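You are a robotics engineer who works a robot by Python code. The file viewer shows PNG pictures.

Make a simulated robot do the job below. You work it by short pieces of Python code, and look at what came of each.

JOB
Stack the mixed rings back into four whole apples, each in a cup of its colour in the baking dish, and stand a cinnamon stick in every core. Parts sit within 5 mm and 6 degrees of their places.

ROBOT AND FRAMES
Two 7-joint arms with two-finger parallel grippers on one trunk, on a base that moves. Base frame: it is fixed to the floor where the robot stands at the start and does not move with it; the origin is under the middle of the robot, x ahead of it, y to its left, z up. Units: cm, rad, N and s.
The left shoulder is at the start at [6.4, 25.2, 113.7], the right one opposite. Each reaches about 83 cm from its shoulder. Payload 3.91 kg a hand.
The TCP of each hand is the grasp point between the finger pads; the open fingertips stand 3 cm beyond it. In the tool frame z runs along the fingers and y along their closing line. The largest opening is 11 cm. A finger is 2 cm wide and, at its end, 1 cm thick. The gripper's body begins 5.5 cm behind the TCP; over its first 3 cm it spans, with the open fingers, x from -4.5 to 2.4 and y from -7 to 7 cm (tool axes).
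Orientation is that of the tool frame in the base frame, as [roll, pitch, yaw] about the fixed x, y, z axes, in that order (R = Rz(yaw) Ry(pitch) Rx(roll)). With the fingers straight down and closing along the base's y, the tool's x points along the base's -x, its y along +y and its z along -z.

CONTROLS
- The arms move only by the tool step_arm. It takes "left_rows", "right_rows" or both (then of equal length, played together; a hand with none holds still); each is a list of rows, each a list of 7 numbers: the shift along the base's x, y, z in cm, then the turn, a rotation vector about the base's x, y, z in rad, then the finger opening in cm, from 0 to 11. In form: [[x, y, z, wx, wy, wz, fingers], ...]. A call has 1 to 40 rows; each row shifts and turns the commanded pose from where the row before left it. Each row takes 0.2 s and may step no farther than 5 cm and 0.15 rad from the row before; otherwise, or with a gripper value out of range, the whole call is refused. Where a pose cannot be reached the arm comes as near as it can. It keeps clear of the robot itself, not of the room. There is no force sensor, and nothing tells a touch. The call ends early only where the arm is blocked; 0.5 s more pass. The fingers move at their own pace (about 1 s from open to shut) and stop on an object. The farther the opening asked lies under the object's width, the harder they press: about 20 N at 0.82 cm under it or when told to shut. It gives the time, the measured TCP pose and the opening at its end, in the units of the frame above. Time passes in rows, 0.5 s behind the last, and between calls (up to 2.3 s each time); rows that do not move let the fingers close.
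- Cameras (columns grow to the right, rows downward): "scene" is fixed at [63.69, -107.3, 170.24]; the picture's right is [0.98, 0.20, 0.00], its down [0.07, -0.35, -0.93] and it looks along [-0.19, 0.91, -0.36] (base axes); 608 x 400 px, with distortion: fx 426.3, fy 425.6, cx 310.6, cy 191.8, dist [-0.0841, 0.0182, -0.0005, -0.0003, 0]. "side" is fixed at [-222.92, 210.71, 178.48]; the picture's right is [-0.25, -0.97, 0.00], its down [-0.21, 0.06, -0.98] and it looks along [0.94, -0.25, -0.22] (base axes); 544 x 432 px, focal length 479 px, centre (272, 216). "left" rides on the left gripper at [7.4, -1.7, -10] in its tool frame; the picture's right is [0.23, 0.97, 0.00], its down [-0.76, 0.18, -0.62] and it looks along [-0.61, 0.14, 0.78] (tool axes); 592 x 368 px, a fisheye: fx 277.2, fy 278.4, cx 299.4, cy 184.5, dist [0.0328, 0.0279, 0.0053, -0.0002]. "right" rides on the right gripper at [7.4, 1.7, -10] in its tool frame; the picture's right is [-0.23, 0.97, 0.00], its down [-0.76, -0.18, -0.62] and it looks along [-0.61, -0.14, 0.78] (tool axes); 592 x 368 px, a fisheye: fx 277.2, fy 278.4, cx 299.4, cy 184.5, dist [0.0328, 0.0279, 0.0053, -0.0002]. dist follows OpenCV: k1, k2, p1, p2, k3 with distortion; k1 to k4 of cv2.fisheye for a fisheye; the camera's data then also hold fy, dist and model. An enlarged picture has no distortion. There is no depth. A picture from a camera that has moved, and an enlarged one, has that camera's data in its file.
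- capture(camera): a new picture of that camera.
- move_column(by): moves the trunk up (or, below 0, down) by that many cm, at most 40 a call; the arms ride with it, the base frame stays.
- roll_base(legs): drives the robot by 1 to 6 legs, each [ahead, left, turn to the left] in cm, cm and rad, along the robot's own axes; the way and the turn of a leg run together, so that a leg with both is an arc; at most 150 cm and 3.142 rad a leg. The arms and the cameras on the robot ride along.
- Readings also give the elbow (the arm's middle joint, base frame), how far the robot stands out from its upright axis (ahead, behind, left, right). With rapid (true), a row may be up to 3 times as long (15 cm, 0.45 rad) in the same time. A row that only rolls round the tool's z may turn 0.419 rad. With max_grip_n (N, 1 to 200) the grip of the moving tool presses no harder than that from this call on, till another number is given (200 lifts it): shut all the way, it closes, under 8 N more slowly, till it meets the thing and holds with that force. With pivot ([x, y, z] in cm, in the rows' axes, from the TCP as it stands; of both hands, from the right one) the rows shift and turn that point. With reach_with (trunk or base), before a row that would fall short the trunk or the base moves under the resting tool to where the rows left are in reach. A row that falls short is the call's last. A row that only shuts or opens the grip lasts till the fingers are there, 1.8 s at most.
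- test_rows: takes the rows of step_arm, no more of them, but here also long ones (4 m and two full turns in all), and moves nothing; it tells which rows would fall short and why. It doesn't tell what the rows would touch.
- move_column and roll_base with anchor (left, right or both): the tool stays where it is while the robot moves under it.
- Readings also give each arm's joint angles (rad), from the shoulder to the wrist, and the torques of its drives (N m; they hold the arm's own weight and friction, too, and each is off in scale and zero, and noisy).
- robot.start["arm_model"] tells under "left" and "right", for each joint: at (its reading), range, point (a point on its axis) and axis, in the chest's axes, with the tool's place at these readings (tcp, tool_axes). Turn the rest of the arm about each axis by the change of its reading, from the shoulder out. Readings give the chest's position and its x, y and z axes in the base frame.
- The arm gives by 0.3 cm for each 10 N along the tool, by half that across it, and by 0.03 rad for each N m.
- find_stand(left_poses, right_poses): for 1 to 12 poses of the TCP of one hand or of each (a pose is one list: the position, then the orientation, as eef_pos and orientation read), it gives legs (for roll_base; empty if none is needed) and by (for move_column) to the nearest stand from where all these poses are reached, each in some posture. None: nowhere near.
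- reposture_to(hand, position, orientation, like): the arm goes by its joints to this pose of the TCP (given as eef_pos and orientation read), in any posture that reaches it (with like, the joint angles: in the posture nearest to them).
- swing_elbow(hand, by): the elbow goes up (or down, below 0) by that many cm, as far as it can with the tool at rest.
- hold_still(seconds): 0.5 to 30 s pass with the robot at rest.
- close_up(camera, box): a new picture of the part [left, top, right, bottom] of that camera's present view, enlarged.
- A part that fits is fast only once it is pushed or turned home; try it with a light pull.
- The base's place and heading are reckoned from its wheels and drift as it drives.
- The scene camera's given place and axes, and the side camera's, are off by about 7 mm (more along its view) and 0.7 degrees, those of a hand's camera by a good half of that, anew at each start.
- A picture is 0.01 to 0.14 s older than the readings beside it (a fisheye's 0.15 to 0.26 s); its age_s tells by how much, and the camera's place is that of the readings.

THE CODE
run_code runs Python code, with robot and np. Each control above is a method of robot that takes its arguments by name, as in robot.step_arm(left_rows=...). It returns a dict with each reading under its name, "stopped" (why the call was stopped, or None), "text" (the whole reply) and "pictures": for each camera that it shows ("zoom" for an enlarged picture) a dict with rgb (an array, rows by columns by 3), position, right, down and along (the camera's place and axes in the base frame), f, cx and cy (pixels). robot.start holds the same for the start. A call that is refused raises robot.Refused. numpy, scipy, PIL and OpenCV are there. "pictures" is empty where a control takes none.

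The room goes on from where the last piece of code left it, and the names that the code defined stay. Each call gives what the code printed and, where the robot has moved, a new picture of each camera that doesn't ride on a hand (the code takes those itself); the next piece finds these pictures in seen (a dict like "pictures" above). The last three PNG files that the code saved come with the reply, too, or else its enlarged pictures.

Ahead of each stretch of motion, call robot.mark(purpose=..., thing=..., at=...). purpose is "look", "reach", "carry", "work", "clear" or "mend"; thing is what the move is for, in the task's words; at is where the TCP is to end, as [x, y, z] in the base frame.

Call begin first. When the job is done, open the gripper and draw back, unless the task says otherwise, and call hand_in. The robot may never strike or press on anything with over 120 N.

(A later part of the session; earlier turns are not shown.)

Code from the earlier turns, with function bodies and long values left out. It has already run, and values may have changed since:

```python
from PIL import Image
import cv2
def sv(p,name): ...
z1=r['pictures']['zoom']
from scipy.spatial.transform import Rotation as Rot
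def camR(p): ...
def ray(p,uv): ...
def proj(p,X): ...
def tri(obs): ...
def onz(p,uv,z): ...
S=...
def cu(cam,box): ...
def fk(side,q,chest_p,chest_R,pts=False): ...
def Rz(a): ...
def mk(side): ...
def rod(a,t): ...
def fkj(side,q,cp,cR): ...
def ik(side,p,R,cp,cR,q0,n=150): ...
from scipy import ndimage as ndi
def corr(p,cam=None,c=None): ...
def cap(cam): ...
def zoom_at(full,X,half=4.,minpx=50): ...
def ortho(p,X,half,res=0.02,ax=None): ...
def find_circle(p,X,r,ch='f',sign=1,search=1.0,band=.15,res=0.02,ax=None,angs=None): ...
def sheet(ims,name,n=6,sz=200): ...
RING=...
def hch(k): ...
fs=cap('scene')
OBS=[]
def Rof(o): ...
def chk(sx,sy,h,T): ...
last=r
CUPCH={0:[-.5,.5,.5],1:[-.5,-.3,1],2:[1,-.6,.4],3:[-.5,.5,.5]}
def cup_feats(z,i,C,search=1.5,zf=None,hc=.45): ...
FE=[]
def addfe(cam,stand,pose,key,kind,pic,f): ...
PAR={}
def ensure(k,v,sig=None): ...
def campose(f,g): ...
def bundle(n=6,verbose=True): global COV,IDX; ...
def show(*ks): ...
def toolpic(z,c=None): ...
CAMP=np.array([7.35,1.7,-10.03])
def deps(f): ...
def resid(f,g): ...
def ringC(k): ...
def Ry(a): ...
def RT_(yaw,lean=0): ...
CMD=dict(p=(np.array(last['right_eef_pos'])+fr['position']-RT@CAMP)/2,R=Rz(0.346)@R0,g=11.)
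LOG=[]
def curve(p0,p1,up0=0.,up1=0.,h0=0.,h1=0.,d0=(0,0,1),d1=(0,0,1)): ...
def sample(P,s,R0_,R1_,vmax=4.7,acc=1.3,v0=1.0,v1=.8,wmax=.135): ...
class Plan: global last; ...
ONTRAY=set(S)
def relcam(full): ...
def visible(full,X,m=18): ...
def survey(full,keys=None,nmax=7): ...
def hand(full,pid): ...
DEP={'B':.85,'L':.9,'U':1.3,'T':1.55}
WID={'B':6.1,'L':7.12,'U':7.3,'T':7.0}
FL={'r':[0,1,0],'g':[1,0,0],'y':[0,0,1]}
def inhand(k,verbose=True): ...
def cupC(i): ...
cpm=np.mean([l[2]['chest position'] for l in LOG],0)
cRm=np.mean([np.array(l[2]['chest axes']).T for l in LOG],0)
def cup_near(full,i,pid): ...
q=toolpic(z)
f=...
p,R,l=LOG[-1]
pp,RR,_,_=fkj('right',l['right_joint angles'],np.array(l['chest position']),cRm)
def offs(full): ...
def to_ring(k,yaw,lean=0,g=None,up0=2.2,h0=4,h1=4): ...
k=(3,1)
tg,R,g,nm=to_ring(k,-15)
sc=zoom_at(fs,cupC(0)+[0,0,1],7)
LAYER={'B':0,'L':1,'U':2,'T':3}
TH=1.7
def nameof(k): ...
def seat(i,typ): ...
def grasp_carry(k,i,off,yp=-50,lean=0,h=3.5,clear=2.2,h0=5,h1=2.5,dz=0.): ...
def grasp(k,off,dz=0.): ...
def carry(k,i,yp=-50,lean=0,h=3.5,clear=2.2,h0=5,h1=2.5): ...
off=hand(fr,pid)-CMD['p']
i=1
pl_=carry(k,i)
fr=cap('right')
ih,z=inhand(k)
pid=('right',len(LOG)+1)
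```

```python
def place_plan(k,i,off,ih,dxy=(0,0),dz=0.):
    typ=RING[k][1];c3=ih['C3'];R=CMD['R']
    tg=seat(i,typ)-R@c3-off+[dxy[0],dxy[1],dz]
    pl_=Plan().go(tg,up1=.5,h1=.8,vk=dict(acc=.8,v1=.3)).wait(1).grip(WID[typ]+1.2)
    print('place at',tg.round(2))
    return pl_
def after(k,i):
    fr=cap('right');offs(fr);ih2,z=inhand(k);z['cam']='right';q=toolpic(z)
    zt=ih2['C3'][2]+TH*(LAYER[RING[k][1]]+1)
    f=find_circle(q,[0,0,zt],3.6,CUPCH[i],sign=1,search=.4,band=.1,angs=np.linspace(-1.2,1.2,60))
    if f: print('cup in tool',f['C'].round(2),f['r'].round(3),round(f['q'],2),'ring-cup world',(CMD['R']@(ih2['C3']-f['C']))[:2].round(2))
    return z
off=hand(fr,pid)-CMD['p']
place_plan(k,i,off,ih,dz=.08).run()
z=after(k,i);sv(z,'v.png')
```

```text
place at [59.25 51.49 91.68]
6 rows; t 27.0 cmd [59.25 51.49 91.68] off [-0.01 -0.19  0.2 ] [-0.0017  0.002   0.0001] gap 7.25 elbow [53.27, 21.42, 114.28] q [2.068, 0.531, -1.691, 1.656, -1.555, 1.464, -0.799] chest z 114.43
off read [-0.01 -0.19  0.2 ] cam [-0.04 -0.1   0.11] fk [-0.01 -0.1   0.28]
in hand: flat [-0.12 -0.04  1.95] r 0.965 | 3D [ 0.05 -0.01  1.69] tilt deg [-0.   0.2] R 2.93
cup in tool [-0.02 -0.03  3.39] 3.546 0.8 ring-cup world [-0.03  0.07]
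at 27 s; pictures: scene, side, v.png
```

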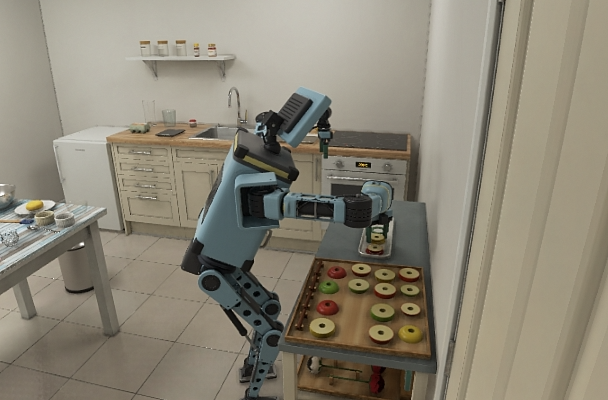

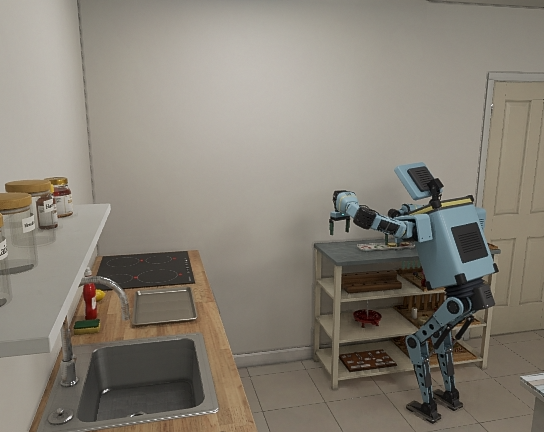

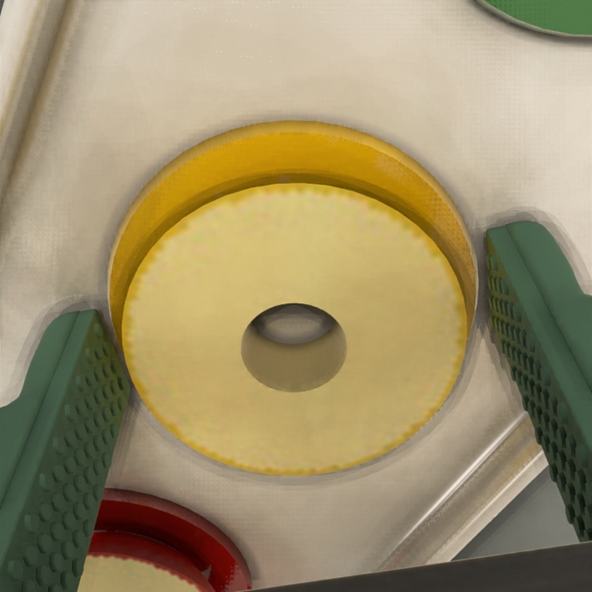

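```python
_inhand=inhand
def inhand(k,verbose=True):
    ih,z=_inhand(k,verbose)
    if ih is not None:
        ih['C3f']=ih['C3'];cam=toolpic(z)['position'];zt=ih['C'][2]-.05
        ih['C3']=cam+(ih['C']-cam)*(zt-cam[2])/(ih['C'][2]-cam[2])
    return ih,z
def reach(k,yaw,lean=0,g=None,up0=2.2,h0=4,h1=3):
    global fr,pid
    tg,R,g,nm=to_ring(k,yaw,lean,g)
    robot.mark(purpose='reach',thing=nm,at=[float(v) for v in ringC(k)-R[:,2]*(3-DEP[RING[k][1]])])
    pl_=Plan().go(tg,R,g,up0=up0,h0=h0,h1=h1,up1=.5);pl_.run()
    fr=cap('right');o=offs(fr);pid=survey(fr,nmax=5);bundle(3,False);b=hand(fr,pid)-CMD['p'];print('bundle off',b.round(2),'ring',ringC(k).round(2))
    assert any(f.get('pose')==pid and f['key']==k for f in FE),'target not seen'
    assert np.abs(b).max()<.5
    return np.r_[b[:2],.12]
def fetch(k,i,off,lo,hi,**kw):
    global fr,pid,ih,z
    grasp(k,off)
    assert lo<last['right_finger_gap']<hi
    fr=cap('right');offs(fr);ih0,z=inhand(k)
    carry(k,i,**kw)
    fr=cap('right');o=offs(fr);ih,z=inhand(k)
    pid=('right',len(LOG)+1);cup_near(fr,i,pid);bundle(3,False);b=hand(fr,pid)-CMD['p'];print('bundle off',b.round(2),'cup',cupC(i).round(2))
    Image.fromarray(np.hstack([z['rgb'],cv2.resize(fr['rgb'],(952,592))])).save('v.png')
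    assert np.linalg.norm(ih['C']-ih0['C'])<.15 and abs(ih['tilt'][0])<.06
    return b
k=(2,3);i=3
off=reach(k,-10);sv(fr,'v0.png')
off=fetch(k,i,off,5.7,6.2)
```

```text
15 rows; t 30.5 cmd [72.37  3.97 96.34] off [-0.04  0.07  0.01] [-0.0027 -0.0005  0.0019] gap 7.76 elbow [41.88, -0.78, 114.81] q [2.145, 1.29, -1.665, 1.192, -1.548, 1.592, -2.721] chest z 114.56
off read [-0.04  0.07  0.01] cam [-0.   -0.06  0.03] fk [-0.1  -0.13 -0.03]
(2, 3) [-0.17  0.04] 0.947; (1, 3) [-0.18  0.04] 0.946; (3, 3) [-0.16  0.03] 0.946; (3, 2) [-0.19  0.02] 0.948; 
bundle off [ 0.12 -0.08  0.02] ring [72.32  3.98 90.14]
6 rows; t 32.6 cmd [72.2   4.06 91.97] off [ 0.   -0.05 -0.  ] [-0.0027 -0.0005 -0.0001] gap 5.86 elbow [41.73, -0.5, 113.38] q [2.051, 1.29, -1.677, 1.199, -1.534, 1.485, -2.716] chest z 114.56
off read [ 0.   -0.05 -0.  ] cam [ 0.11 -0.09 -0.06] fk [ 0.01 -0.02 -0.02]
in hand: flat [-0.21 -0.04  1.95] r 0.956 | 3D [-0.13 -0.02  1.83] tilt deg [-0.5  0.3] R 2.93
19 rows; t 36.8 cmd [59.79 70.12 95.3 ] off [ 0.11 -0.03  0.1 ] [ 0.0028  0.0044 -0.0009] gap 5.86 elbow [48.92, 40.88, 115.03] q [2.077, -0.091, -1.639, 0.86, -1.489, 1.543, -0.974] chest z 114.76
off read [ 0.11 -0.03  0.1 ] cam [0.14 0.   0.18] fk [ 0.08 -0.1  -0.24]
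in hand: flat [-0.22 -0.04  1.95] r 0.957 | 3D [-0.13 -0.02  1.83] tilt deg [-0.6  0.1] R 2.93
 cup 3 ib [-0.14  0.12] 2.182 1.0
 cup 3 ob [-0.23  0.27] 3.479 0.7
bundle off [ 0.23 -0.08  0.2 ] cup [59.75 70.77 88.12]
at 37 s; pictures: scene, side, v0.png, v.png
```

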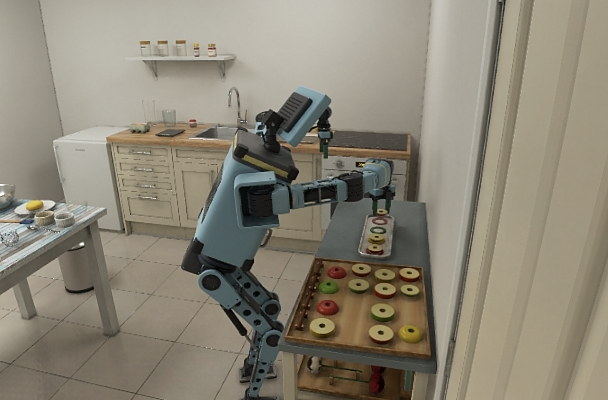

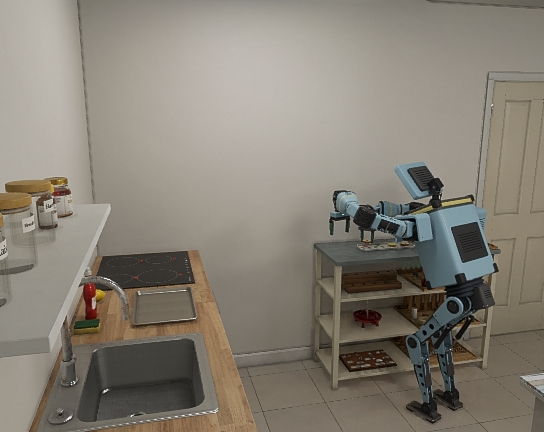

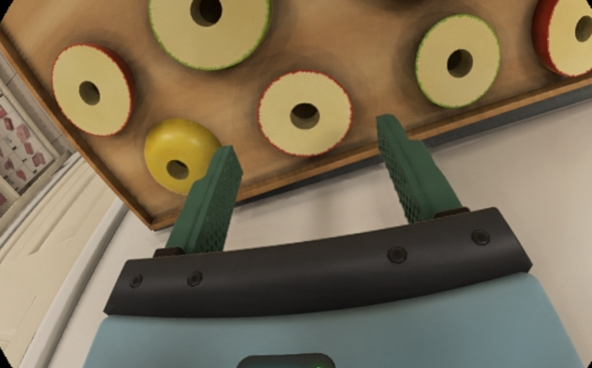

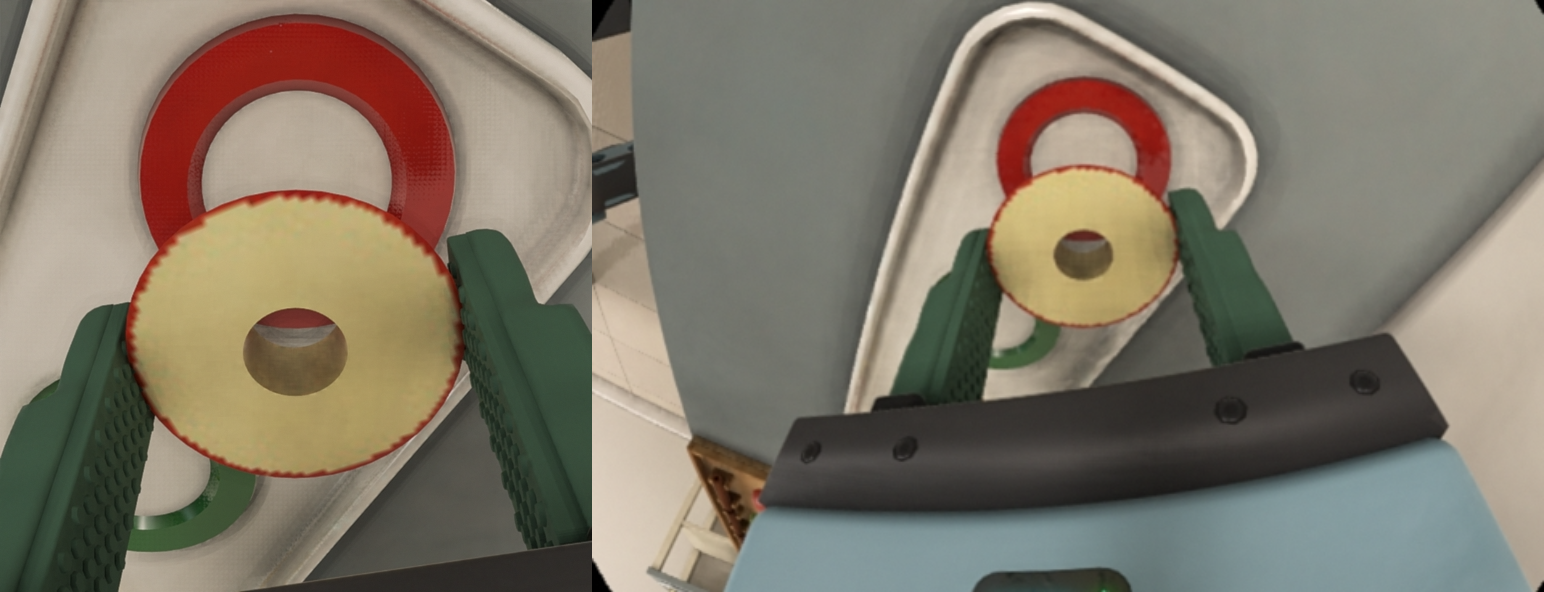

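```python
off[2]=.12
place_plan(k,i,off,ih,dz=.08).run();z=after(k,i);sv(z,'v1.png')
k=(1,3);i=2
off=reach(k,-5)
off=fetch(k,i,off,5.7,6.2)
```

```text
place at [59.42 71.01 91.68]
7 rows; t 38.6 cmd [59.42 71.01 91.68] off [-0.04 -0.01  0.04] [ 0.0013  0.0031 -0.0009] gap 7.25 elbow [48.48, 42.26, 112.75] q [2.019, -0.126, -1.665, 0.819, -1.517, 1.492, -0.979] chest z 114.76
off read [-0.04 -0.01  0.04] cam [ 0.18 -0.1   0.08] fk [-0.02 -0.12 -0.25]
in hand: flat [-0.35 -0.1   1.95] r 0.956 | 3D [-0.21 -0.07  1.74] tilt deg [0.8 0. ] R 2.94
cup in tool [-0.51 -0.18  3.6 ] 3.595 0.85 ring-cup world [-0.06  0.2 ]
17 rows; t 42.5 cmd [72.25 14.51 96.33] off [-0.01 -0.   -0.08] [-0.0007 -0.0009 -0.0013] gap 7.73 elbow [44.32, 1.6, 114.72] q [2.154, 1.194, -1.669, 1.379, -1.532, 1.583, -2.524] chest z 114.26
off read [-0.01 -0.   -0.08] cam [-0.04 -0.11  0.01] fk [-0.06 -0.08  0.42]
(1, 3) [-0.01 -0.05] 0.951; (0, 3) [-0.03 -0.01] 0.952; (2, 2) [-0.03 -0.14] 0.949; (3, 3) [ 0.02 -0.13] 0.948; (3, 2) [-0.02 -0.17] 0.949; 
bundle off [-0.01 -0.06 -0.05] ring [72.25 14.5  90.14]
6 rows; t 44.7 cmd [72.25 14.57 91.97] off [-0.04 -0.1   0.23] [-0.0027 -0.0008 -0.0013] gap 5.91 elbow [44.42, 1.69, 113.5] q [2.068, 1.19, -1.681, 1.375, -1.545, 1.489, -2.524] chest z 114.26
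off read [-0.04 -0.1   0.23] cam [ 0.04 -0.09  0.01] fk [-0.02 -0.08  0.47]
in hand: flat [-0.07 -0.03  1.95] r 0.953 | 3D [-0.04 -0.02  1.9 ] tilt deg [-0.8  0.2] R 2.95
15 rows; t 48.2 cmd [59.58 60.51 95.27] off [ 0.1  -0.01  0.11] [ 0.0003 -0.0019  0.0011] gap 5.91 elbow [52.84, 30.45, 115.51] q [2.093, 0.258, -1.637, 1.358, -1.51, 1.531, -0.827] chest z 114.57
off read [ 0.1  -0.01  0.11] cam [-0.03 -0.09  0.18] fk [ 0.06 -0.05 -0.05]
in hand: flat [-0.08 -0.03  1.95] r 0.954 | 3D [-0.02 -0.02  1.87] tilt deg [-0.6  0.3] R 2.94
 cup 2 ib [-0.15 -0.3 ] 2.187 1.0
 cup 2 ob [-0.15 -0.3 ] 3.668 0.78
bundle off [0.1  0.08 0.09] cup [59.52 61.08 88.21]
at 48 s; pictures: scene, side, v1.png, v.png
```

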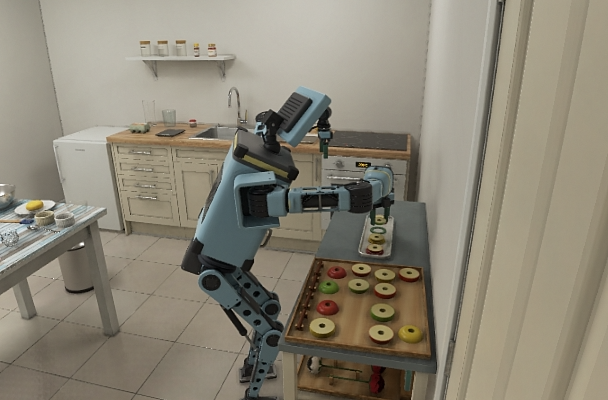

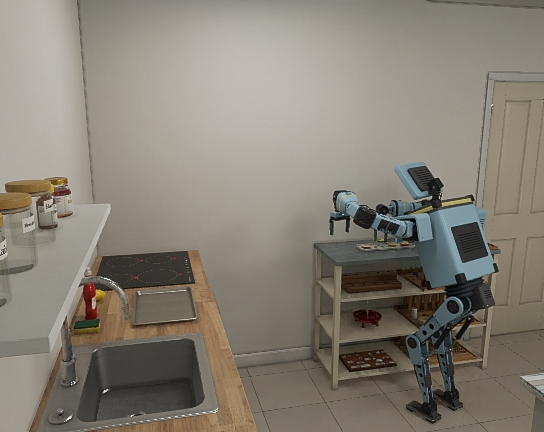

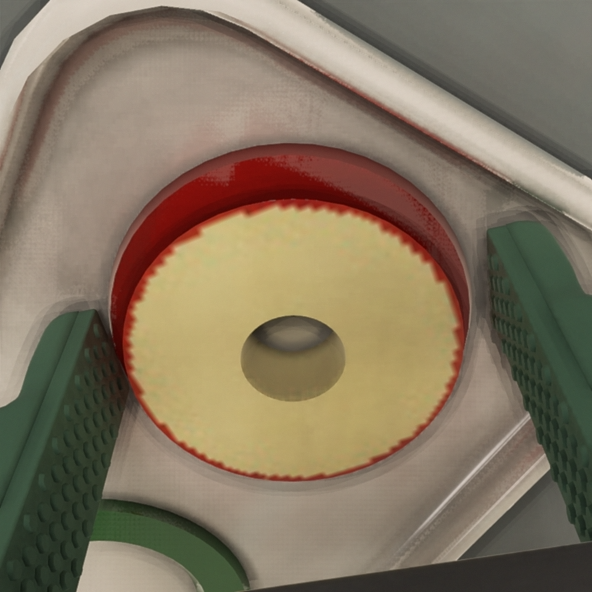

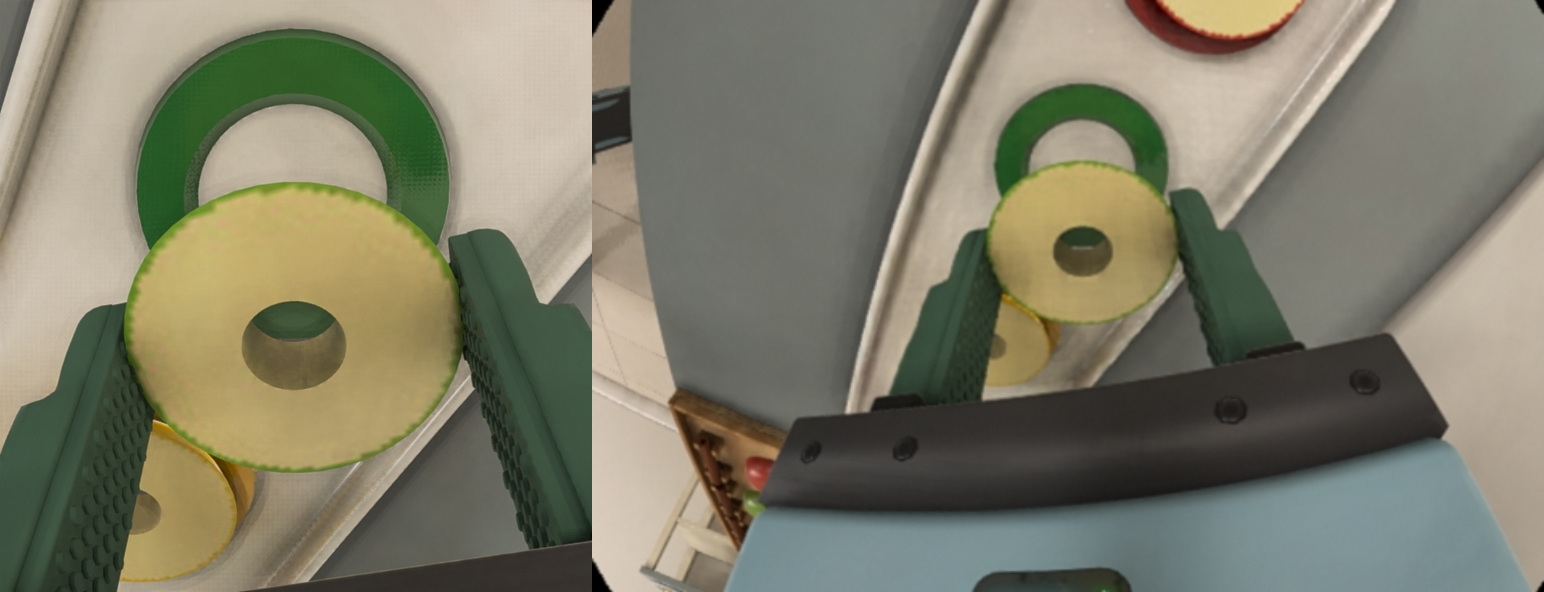

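```python
for kk in PAR:
    if kk[0]=='pose' and kk[1][1] not in (0,3): PAR[kk]['sig']=np.array([.3]*3+[.003]*3)
z_old=z
last=robot.hold_still(seconds=0.5);LOG.append((CMD['p'],CMD['R'],last));print(last['time'])
fr=cap('right');o=offs(fr);ih,z=inhand(k)
pid=('right',len(LOG)+1);cup_near(fr,i,pid);bundle(4);b=hand(fr,pid)-CMD['p'];print('bundle off',b.round(2));show('zr','zf',('cam','right'),*[('cup',j) for j in range(4)])
for kk in PAR:
    if kk[0]=='pose': print(kk[1],PAR[kk]['v'][:3].round(2),end='; ')
Image.fromarray(np.hstack([z_old['rgb'],z['rgb']])).save('v.png')
```

```text
48.7
off read [ 0.08 -0.    0.1 ] cam [-0.05 -0.08  0.17] fk [-0.04 -0.04 -0.05]
in hand: flat [-0.07 -0.02  1.95] r 0.956 | 3D [ 0.01 -0.01  1.83] tilt deg [-0.5  0.3] R 2.94
 cup 2 ib [-0.09 -0.32] 2.191 1.0
 cup 2 ob [-0.08 -0.32] 3.672 0.76
rms 0.12 max 0.59 fing
bundle off [ 0.04 -0.01  0.13]
zr [90.3] +- [0.11]
zf [88.41] +- [0.12]
('cam', 'right') [-0.2553 -0.1628  0.0249  0.0052  0.0019  0.0083] +- [0.034  0.0321 0.1155 0.0012 0.0015 0.0014]
('cup', 0) [59.14 41.74] +- [0.07 0.08]
('cup', 1) [59.3  51.34] +- [0.07 0.07]
('cup', 2) [59.46 60.93] +- [0.08 0.08]
('cup', 3) [59.63 70.52] +- [0.09 0.09]
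('right', 0) [ 0.03 -0.   -0.07]; ('left', 0) [-0.03 -0.    0.02]; ('right', 1) [-0.03 -0.17 -0.02]; ('left', 1) [-0.12 -0.25 -0.05]; ('right', 2) [-0.11  0.05  0.17]; ('right', 3) [-0.08 -0.03 -0.  ]; ('right', 4) [-0.04 -0.09  0.25]; ('right', 6) [0.04 0.13 0.3 ]; ('right', 8) [-0.05 -0.03  0.35]; ('right', 10) [0.1  0.03 0.15]; ('right', 12) [ 0.02 -0.38  0.05]; ('right', 14) [-0.02  0.07  0.07]; ('right', 16) [ 0.1   0.01 -0.02]; ('right', 17) [ 0.08  0.08 -0.04];
at 49 s; pictures: scene, side, v.png
```

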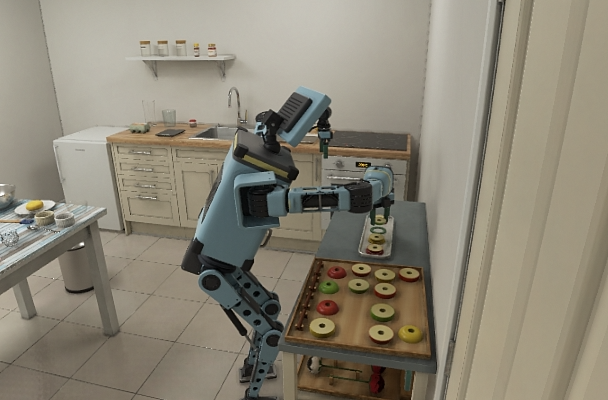

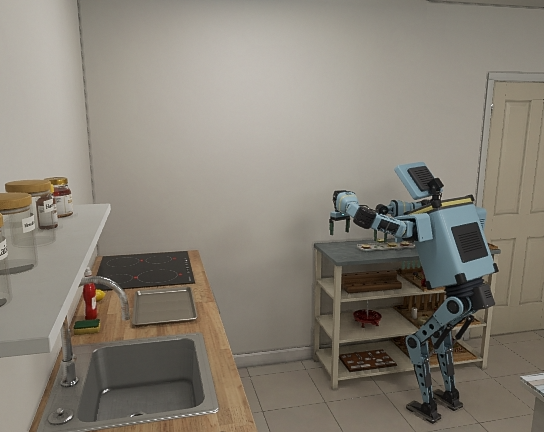

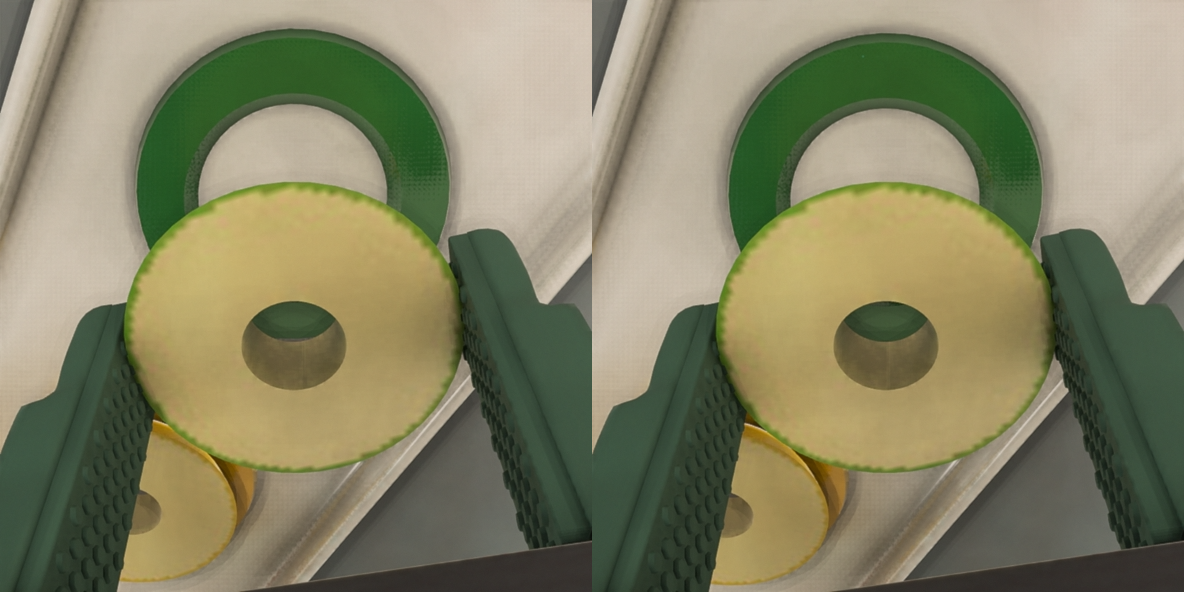

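```python
def inhand(k,verbose=True):
    ih,z=_inhand(k,verbose)
    if ih is not None:
        ih['C3f']=ih['C3'];cam=toolpic(z)['position']
        ih['C3']=cam+(ih['C']-cam)*0.942/ih['r']
        if verbose: print('   by radius',ih['C3'].round(2))
    return ih,z
ih,z=inhand(k)
off=np.r_[b[:2],.12]
place_plan(k,i,off,ih,dz=-.03).run();z=after(k,i);sv(z,'v1.png')
```

```text
in hand: flat [-0.07 -0.03  1.95] r 0.951 | 3D [-0.01 -0.02  1.86] tilt deg [-0.5  0.3] R 2.93
   by radius [-0.   -0.02  1.84]
place at [59.44 60.95 91.8 ]
6 rows; t 50.1 cmd [59.44 60.95 91.8 ] off [0.04 0.   0.06] [-0.0027 -0.0015  0.0011] gap 7.3 elbow [52.74, 30.86, 113.76] q [2.054, 0.243, -1.686, 1.346, -1.532, 1.466, -0.824] chest z 114.53
off read [0.04 0.   0.06] cam [-0.01 -0.01  0.01] fk [ 0.02 -0.12 -0.08]
in hand: flat [-0.03 -0.04  1.95] r 0.947 | 3D [ 0.08 -0.02  1.79] tilt deg [ 1.3 -0.2] R 3.01
   by radius [ 0.01 -0.03  1.89]
cup in tool [-0.05 -0.04  3.59] 3.621 0.85 ring-cup world [-0.03  0.05]
at 50 s; pictures: scene, side, v1.png
```

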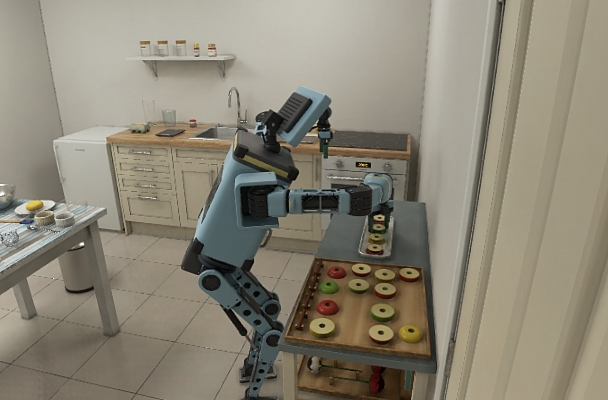

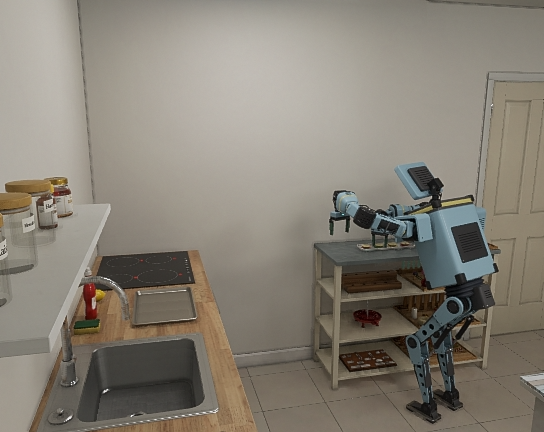

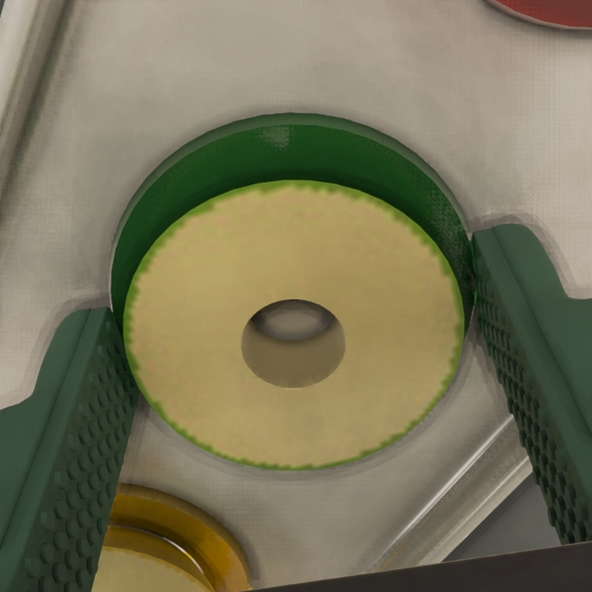

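```python
zq=corr(dict(z1,cam='scene'))
print('tray corners',onz(zq,[(152,42),(512,76),(543,378),(48,310)],89.65).round(1).tolist())
def clearance(k,yaw,g,on):
    R=RT_(yaw);C=ringC(k)[:2]
    pts=np.array([[x,s*y,0] for s in(-1,1) for x in(-1,0,1) for y in(g/2,g/2+1.1)])@R.T;pts=pts[:,:2]+C
    d=[np.linalg.norm(pts-ringC(j)[:2],axis=1).min()-3.7 for j in on if j!=k] or [9]
    wall=min((76.6-pts[:,0]).min(),(30.2-pts[:,1]).min(),(pts[:,1]+14.7).min(),(pts[:,0]-41.8).min())
    body=np.array([[x,y,0] for x in(-4.5,2.4) for y in(-7,7)])@R.T
    return round(min(d),1),round(wall,1),round(79.6-(body[:,0]+C[0]).max(),1)
ORDER=[((3,2),3),((1,1),2),((0,2),1),((0,1),0),((1,2),3),((2,2),2),((3,0),1),((0,3),0),((2,0),3),((1,0),2),((3,3),1),((0,0),0)]
on=set(ONTRAY)
for k_,i_ in ORDER:
    print(k_,RING[k_],{y:tuple(float(v) for v in clearance(k_,y,8.5,on)) for y in(0,-10,-20,-30,-40,-50,-60)});on.discard(k_)
```

```text
tray corners [[37.8, 30.5, 89.6], [77.0, 31.0, 89.6], [77.4, -14.9, 89.6], [37.7, -15.0, 89.6]]
(3, 2) ('r', 'L') {0: (1.4, 0.4, 11.1), -10: (1.3, 0.3, 9.9), -20: (1.5, 0.4, 9.0), -30: (1.4, 0.6, 8.2), -40: (0.6, 1.0, 7.6), -50: (-0.1, 1.6, 7.3), -60: (-0.4, 2.2, 7.3)}
(1, 1) ('g', 'L') {0: (1.4, 10.5, 19.7), -10: (1.3, 10.4, 18.5), -20: (1.5, 10.5, 17.6), -30: (2.0, 10.1, 16.8), -40: (2.1, 9.4, 16.2), -50: (1.4, 8.9, 15.9), -60: (0.8, 8.5, 15.9)}
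(0, 2) ('y', 'L') {0: (-0.0, 2.3, 11.4), -10: (-0.1, 2.2, 10.2), -20: (0.2, 2.3, 9.2), -30: (0.8, 2.5, 8.5), -40: (0.6, 2.9, 7.9), -50: (-0.1, 3.5, 7.6), -60: (-0.4, 4.1, 7.5)}
(0, 1) ('r', 'L') {0: (3.9, -0.0, 19.8), -10: (3.1, -0.1, 18.6), -20: (2.3, -0.0, 17.6), -30: (1.4, 0.2, 16.9), -40: (0.6, 0.6, 16.3), -50: (-0.1, 1.1, 16.0), -60: (-0.4, 1.8, 16.0)}
(1, 2) ('r', 'U') {0: (3.0, 11.3, 10.9), -10: (2.9, 10.5, 9.7), -20: (3.0, 9.6, 8.7), -30: (3.3, 8.8, 8.0), -40: (3.9, 8.2, 7.4), -50: (4.7, 7.6, 7.1), -60: (5.0, 7.2, 7.1)}
(2, 2) ('g', 'U') {0: (4.2, 10.9, 11.2), -10: (5.1, 10.8, 10.0), -20: (6.0, 9.9, 9.1), -30: (6.7, 9.1, 8.3), -40: (7.5, 8.5, 7.7), -50: (7.3, 7.9, 7.4), -60: (6.5, 7.5, 7.4)}
(3, 0) ('y', 'U') {0: (1.4, 0.3, 27.9), -10: (1.3, 0.2, 26.7), -20: (1.5, 0.3, 25.7), -30: (2.0, 0.5, 25.0), -40: (2.7, 0.9, 24.4), -50: (3.5, 0.7, 24.1), -60: (4.4, 0.3, 24.0)}
(0, 3) ('r', 'U') {0: (20.5, -0.2, 3.0), -10: (19.7, -0.2, 1.8), -20: (18.8, -0.2, 0.9), -30: (18.0, 0.1, 0.1), -40: (17.3, 0.3, -0.5), -50: (16.7, -0.3, -0.8), -60: (16.3, -0.6, -0.8)}
(2, 0) ('r', 'T') {0: (2.2, 4.3, 28.0), -10: (2.3, 3.4, 26.8), -20: (2.6, 2.6, 25.8), -30: (3.2, 1.8, 25.1), -40: (4.0, 1.1, 24.5), -50: (4.9, 0.6, 24.2), -60: (5.8, 0.2, 24.1)}
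(1, 0) ('g', 'T') {0: (0.7, 2.9, 29.4), -10: (0.8, 1.9, 28.3), -20: (0.7, 1.1, 27.3), -30: (0.9, 0.3, 26.6), -40: (1.5, -0.4, 26.0), -50: (2.2, -0.9, 25.7), -60: (3.1, -1.3, 25.6)}
(3, 3) ('y', 'T') {0: (30.2, 2.9, 2.7), -10: (30.8, 2.3, 1.6), -20: (31.6, 1.5, 0.6), -30: (32.4, 0.7, -0.2), -40: (33.3, 0.0, -0.7), -50: (33.9, -0.5, -1.0), -60: (33.1, -0.9, -1.1)}
(0, 0) ('r', 'T') {0: (9.0, 2.4, 28.1), -10: (9.0, 2.4, 27.0), -20: (9.0, 2.4, 26.0), -30: (9.0, 1.6, 25.2), -40: (9.0, 1.0, 24.7), -50: (9.0, 0.4, 24.4), -60: (9.0, 0.0, 24.3)}
at 50 s; pictures: none, as the robot has not moved
```

```python
ta=cu('scene',[400,258,432,284]);ta['cam']='scene';tb=cu('scene',[405,335,440,365]);tb['cam']='scene'
Image.fromarray(np.hstack([ta['rgb'],tb['rgb']])).save('v.png')
# earlier right-hand pictures that show the rim
o3=[o for o in OBS if o['cam']=='right' and o['key']==(0,1)][0];sv(o3['pic'],'v2.png')
```

```text
at 50 s; pictures: v.png, v2.png
```

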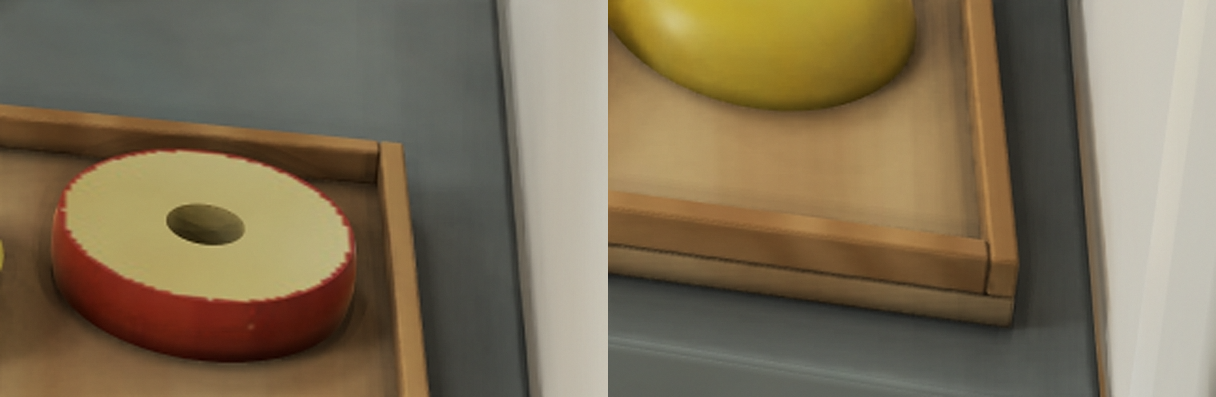

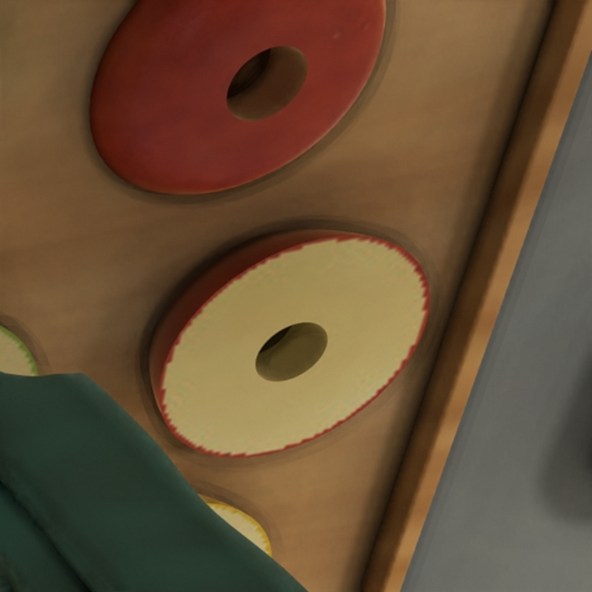

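```python
zfl=PAR['zr']['v'][0]-1.68
A=onz(corr(ta),[(379,183)],zfl)[0];d=ray(corr(ta),[(379,151),(380,142)]);p=corr(ta)['position'];print('far inner corner',A.round(2),'top',(p+d[0]*(A[1]-p[1])/d[0][1]).round(2))
A=onz(corr(tb),[(986-608,294)],zfl)[0];d=ray(corr(tb),[(987-608,257)]);p=corr(tb)['position'];top=p+d[0]*(A[1]-p[1])/d[0][1];print('near outer',A.round(2),'top',top.round(2),'inner',onz(corr(tb),[(985-608,239)],top[2]).round(2))
print('table edge',onz(corr(ta),[(503,100),(526,390)],zfl-.8).round(1),onz(corr(tb),[(1072-608,50),(1096-608,380)],zfl-.8).round(1))
for k_ in S: print(k_,ringC(k_).round(2))
```

```text
far inner corner [76.63 30.67 88.62] top [76.55 30.67 89.54]
near outer [ 76.96 -14.76  88.62] top [ 76.89 -14.76  89.58] inner [[ 76.88 -14.23  89.58]]
table edge [[80.1 36.9 87.8]
 [79.8 23.  87.8]] [[ 79.4  -5.6  87.8]
 [ 79.2 -15.9  87.8]]
(0, 0) [46.96 22.4  90.3 ]
(0, 1) [55.33 24.86 90.3 ]
(0, 2) [63.75 22.54 90.3 ]
(0, 3) [72.11 25.01 90.3 ]
(1, 0) [45.65 12.67 90.3 ]
(1, 1) [55.43 14.37 90.3 ]
(1, 2) [64.23 13.56 90.3 ]
(1, 3) [72.2  14.52 90.3 ]
(2, 0) [47.14  1.43 90.3 ]
(2, 1) [55.51  3.89 90.3 ]
(2, 2) [63.92  1.56 90.3 ]
(2, 3) [72.29  4.04 90.3 ]
(3, 0) [47.24 -9.06 90.3 ]
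(3, 1) [55.61 -6.59 90.3 ]
(3, 2) [64.01 -8.92 90.3 ]
(3, 3) [72.38 -6.45 90.3 ]
at 50 s; pictures: none, as the robot has not moved
```

```python
OFF=np.array([.05,-.04,.08]);TH=1.69
DEP.update(L=.8,U=1.25);OPEN={'L':8.3,'U':8.5,'T':8.3}
def pick(k,yaw,lean=0,g=None,up0=2.2,h0=4,h1=3,dz=0.,gw=None):
    global fr,ih,z
    typ=RING[k][1];R=RT_(yaw,lean)
    tg=ringC(k)-R[:,2]*(3-DEP[typ])+[0,0,dz]
    robot.mark(purpose='reach',thing=nameof(k),at=[float(v) for v in tg])
    pl_=Plan().go(tg-OFF,R,g or OPEN[typ],up0=up0,h0=h0,h1=h1,up1=DEP[typ]+2.2,vk=dict(v1=.3,acc=1.2)).wait(1).grip(gw or WID[typ]-.9)
    pl_.run();ONTRAY.discard(k)
    fr=cap('right');offs(fr);ih,z=inhand(k)
    return pl_
def shot(name='v.png',X=None):
    sc=zoom_at(fs,CMD['p']-[0,0,2] if X is None else X,8)
    Image.fromarray(np.hstack([z['rgb'],cv2.resize(sc['rgb'],(906,592))])).save(name)
k=(3,2);i=3
pl_=pick(k,-30);print(np.array(pl_.pts)[-9:].round(2).tolist());shot()
```

```text
23 rows; t 55.7 cmd [63.96 -8.88 92.42] off [ 0.08 -0.13  0.12] [-0.0025 -0.0032 -0.003 ] gap 6.84 elbow [33.43, -6.22, 113.44] q [1.965, 1.595, -1.567, 1.258, -1.55, 1.501, -2.609] chest z 114.49
off read [ 0.08 -0.13  0.12] cam [0.03 0.   0.02] fk [ 0.05 -0.04  0.15]
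in hand: flat [-0.03 -0.02  2.2 ] r 0.939 | 3D [-0.06 -0.03  2.25] tilt deg [-0.3  0. ] R 3.43
   by radius [-0.06 -0.02  2.24]
[[63.2, 2.82, 97.06], [63.49, -1.58, 96.81], [63.73, -5.25, 96.47], [63.91, -8.1, 95.94], [63.96, -8.88, 94.29], [63.96, -8.88, 92.96], [63.96, -8.88, 92.42], [63.96, -8.88, 92.42], [63.96, -8.88, 92.42]]
at 56 s; pictures: scene, side, v.png
```

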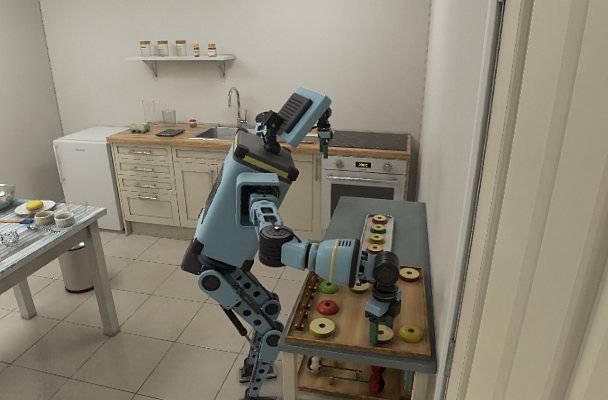

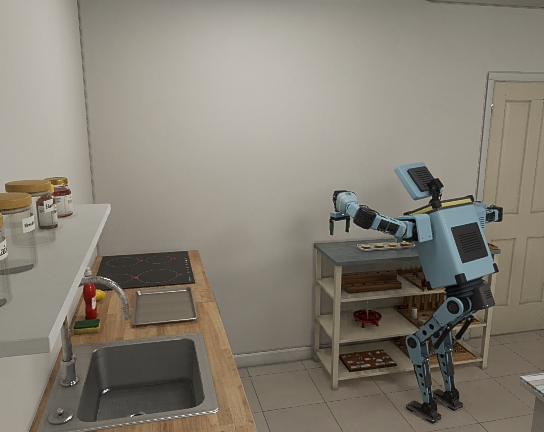

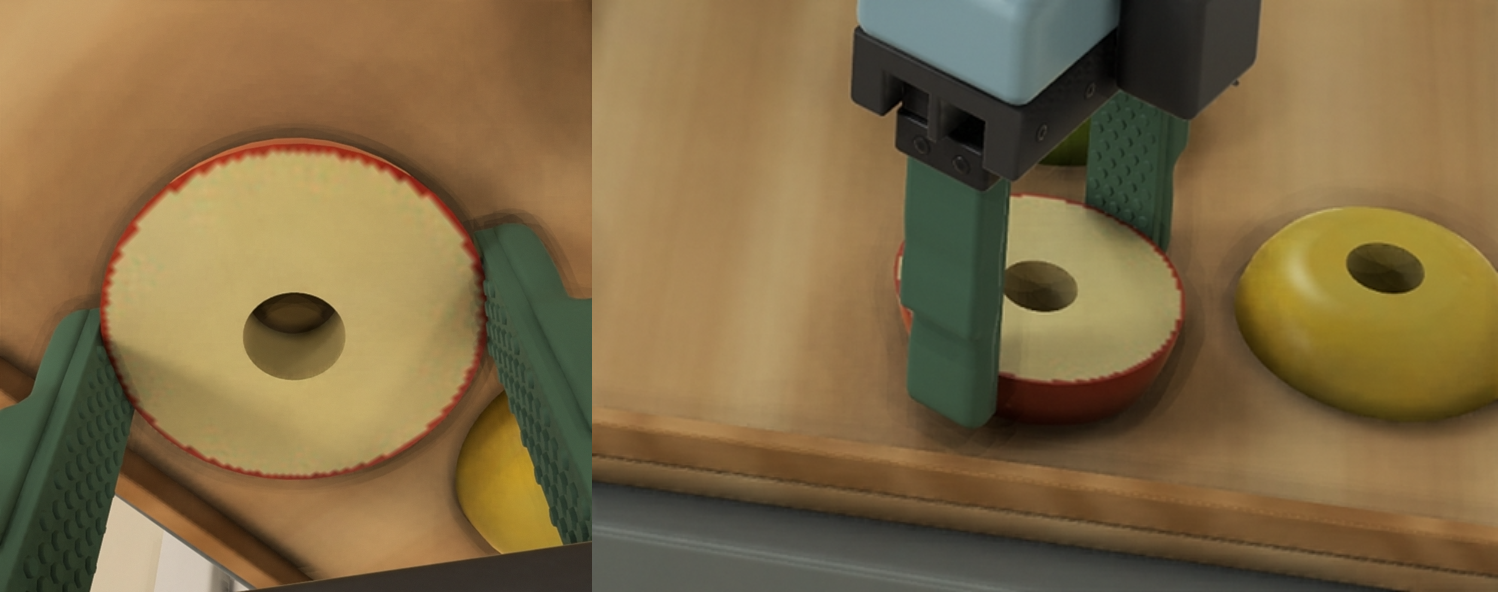

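```python
def sample(P,s,R0_,R1_,vmax=4.7,acc=1.3,v0=1.0,v1=.8,wmax=.135,alat=1.6):
    rv=Rot.from_matrix(R1_@R0_.T).as_rotvec();ang=np.linalg.norm(rv)
    dl=np.maximum(np.linalg.norm(np.diff(P,axis=0),axis=1),np.abs(np.diff(s))*ang*vmax/wmax)+1e-9
    L=np.r_[0,np.cumsum(dl)];g=np.linspace(0,L[-1],800);ds=g[1]
    Q=np.array([np.interp(g,L,P[:,i]) for i in range(3)]).T
    Qs=ndi.gaussian_filter1d(np.gradient(Q,ds,axis=0),max(1,.4/ds),axis=0,mode='nearest');kap=np.linalg.norm(np.gradient(Qs,ds,axis=0),axis=1)
    v=np.clip(np.sqrt(alat/np.maximum(kap,1e-6)),1.3,vmax);v[0]=v0*.5;v[-1]=v1*.5
    for j in range(1,len(g)): v[j]=min(v[j],np.sqrt(v[j-1]**2+2*acc*ds))
    for j in range(len(g)-2,-1,-1): v[j]=min(v[j],np.sqrt(v[j+1]**2+2*acc*(.5 if L[-1]-g[j]<2 else .9)*ds))
    Tm=np.r_[0,np.cumsum(np.diff(g)/((v[1:]+v[:-1])/2))];n=max(1,int(np.ceil(Tm[-1])))
    l=np.interp(np.arange(1,n+1)*Tm[-1]/n,Tm,g)
    return [(np.array([np.interp(x,L,P[:,i]) for i in range(3)]),Rot.from_rotvec(rv*np.interp(x,L,s)).as_matrix()@R0_,np.interp(x,L,s)) for x in l]
BIAS={0:(.03,.05),1:(0,0),2:(0,0),3:(-.02,.07)}
def finpose(k,i,ih,R2):
    c3=ih['C3'].copy();return seat(i,RING[k][1])+[BIAS[i][0],BIAS[i][1],0]-R2@c3
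def carry(k,i,yp=-50,lean=0,h=3.0,clear=2.0,h0=6,h1=4):
    global fr,ih,z
    R2=RT_(yp,lean);fin=finpose(k,i,ih,R2)
    pl_=Plan().go(fin-OFF+[0,0,h],R2,up0=clear,h0=h0,h1=h1,vk=dict(v1=.3)).wait(1)
    robot.mark(purpose='carry',thing=nameof(k),at=[float(v) for v in fin])
    pl_.run();fr=cap('right');offs(fr);ih,z=inhand(k);return pl_
def under(k,i,z):
    """where the stack and its cup lie, seen past the held ring, against where the plan has them"""
    z['cam']='right';q=toolpic(z);R=CMD['R'];pa=CMD['p']+OFF;lay=LAYER[RING[k][1]];vis=[]
    ax=(R.T@[1,0,0],R.T@[0,1,0]);v=R@(q['position'])+pa-cupC(i);a0=np.arctan2(v[1],v[0])
    C=R.T@(cupC(i)-pa)
    f=find_circle(q,C,3.6,CUPCH[i],sign=1,search=.4,band=.1,ax=ax,angs=a0+np.linspace(-1.0,1.0,50))
    if f: print(' cup off',(R@(f['C']-C))[:2].round(2),'r',f['r'].round(3),round(f['q'],2));vis.append(f['vis'])
    col=RING[k][0];r0=(2.94 if lay==1 else 3.44)+(.05 if col=='y' else 0)
    C=R.T@(cupC(i)+[0,0,TH*lay]-pa)
    f=find_circle(q,C,r0,FL[col],sign=-1,search=.4,band=.2,ax=ax,angs=a0+np.linspace(-.9,.9,80))
    if f: print(' face off',(R@(f['C']-C))[:2].round(2),'r',f['r'].round(3),round(f['q'],2));vis.append(f['vis'])
    return vis
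pl_=carry(k,i);print(np.array(pl_.pts).round(1).tolist())
vis=under(k,i,z);sheet([z['rgb']]+vis,'v.png',3,480)
```

```text
24 rows; t 60.6 cmd [59.54 70.69 96.95] off [ 0.02 -0.02 -0.04] [-0.0027 -0.003  -0.0019] gap 6.84 elbow [48.65, 41.96, 114.62] q [2.061, -0.11, -1.52, 0.846, -1.59, 1.621, -0.963] chest z 114.53
off read [ 0.02 -0.02 -0.04] cam [-0.09  0.09  0.05] fk [-0.02 -0.07  0.13]
in hand: flat [-0.04 -0.02  2.2 ] r 0.94 | 3D [-0.06 -0.03  2.24] tilt deg [-0.4 -0. ] R 3.43
   by radius [-0.05 -0.02  2.22]
[[64.0, -8.9, 93.5], [63.9, -8.5, 95.1], [63.8, -6.6, 96.1], [63.6, -3.2, 96.9], [63.4, 1.2, 97.6], [63.1, 5.8, 98.1], [62.9, 10.3, 98.5], [62.6, 14.9, 98.8], [62.4, 19.5, 99.1], [62.1, 24.1, 99.3], [61.9, 28.7, 99.4], [61.6, 33.3, 99.5], [61.4, 37.9, 99.5], [61.1, 42.4, 99.5], [60.9, 47.0, 99.5], [60.6, 51.6, 99.4], [60.3, 56.2, 99.2], [60.1, 60.8, 98.9], [59.9, 64.8, 98.6], [59.7, 67.7, 98.2], [59.6, 69.5, 97.8], [59.6, 70.4, 97.3], [59.5, 70.7, 96.9], [59.5, 70.7, 96.9]]
 cup off [-0.03  0.32] r 3.538 0.86
 face off [-0.11  0.58] r 2.873 0.84
at 61 s; pictures: scene, side, v.png
```

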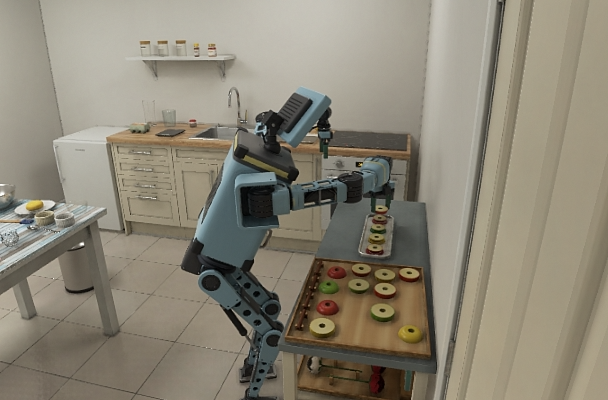

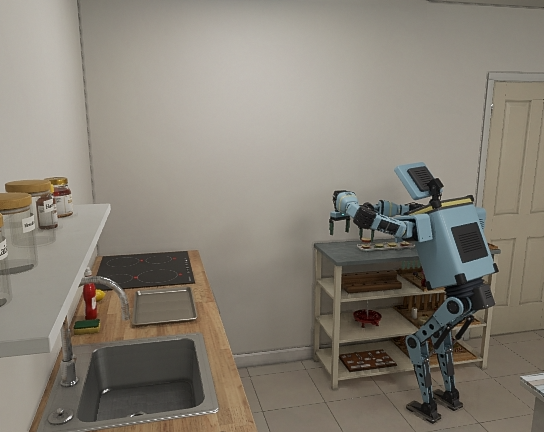

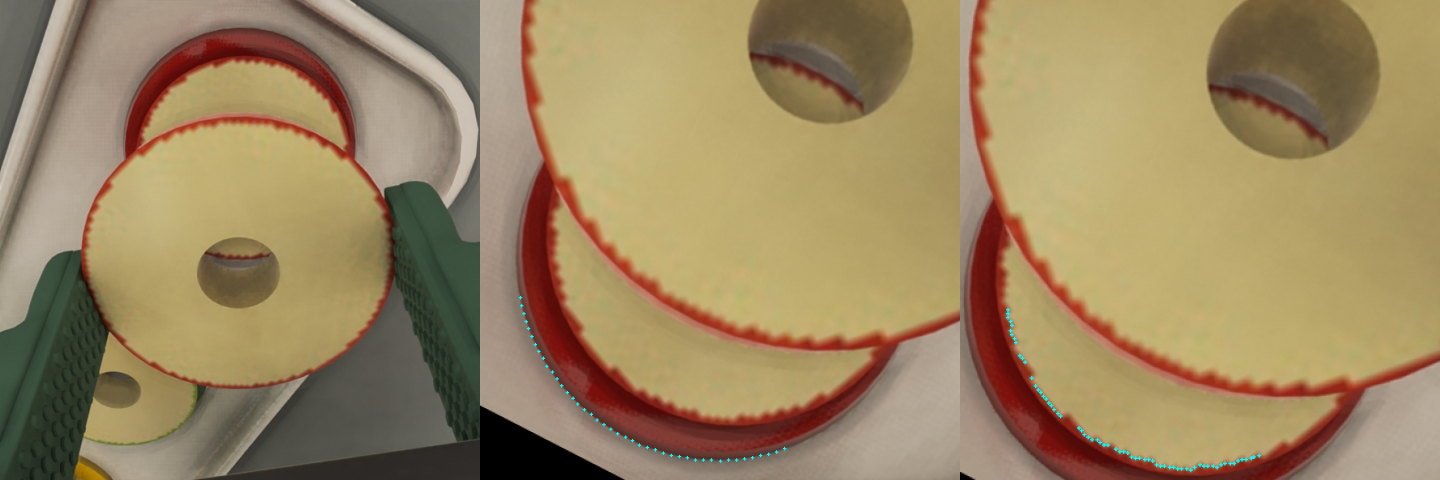

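```python
def landmark(z,j,lay,col):
    z['cam']='right';q=toolpic(z);R=CMD['R'];pa=CMD['p']+OFF;ax=(R.T@[1,0,0],R.T@[0,1,0])
    C=R.T@(cupC(j)+[0,0,TH*lay]-pa);f=find_circle(q,C,.94,col if lay==4 else 'f',search=.7,ax=ax)
    if f: print(' hole of stack',j,'off',(R@(f['C']-C))[:2].round(2),'r',f['r'].round(3),round(f['q'],2))
    return f
print(z['age_s']);landmark(z,2,1,'g')
last=robot.hold_still(seconds=0.5);LOG.append((CMD['p'],CMD['R'],last));print(last['time'],last['right_joint angles'],last['right_orientation'])
fr=cap('right');offs(fr);print(relcam(fr)[2]);ih,z=inhand(k);vis=under(k,i,z);landmark(z,2,1,'g');sheet([z['rgb']]+vis,'v.png',3,480)
```

```text
0.238
 hole of stack 2 off [-0.07  0.55] r 0.923 0.78
61.1 [2.061, -0.108, -1.52, 0.85, -1.59, 1.621, -0.963] [3.141, 0.004, 2.267]
off read [ 0.04 -0.06 -0.01] cam [-0.07  0.05  0.08] fk [-0.04 -0.1   0.13]
[-0.0008447  -0.00438514  0.0001416 ]
in hand: flat [-0.04 -0.02  2.2 ] r 0.94 | 3D [-0.06 -0.02  2.24] tilt deg [-0.4 -0.1] R 3.43
   by radius [-0.05 -0.02  2.22]
 cup off [ 0.02 -0.02] r 3.607 0.9
 face off [-0.05  0.23] r 2.935 0.82
 hole of stack 2 off [-0.02  0.02] r 0.941 0.76
at 61 s; pictures: scene, side, v.png
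```

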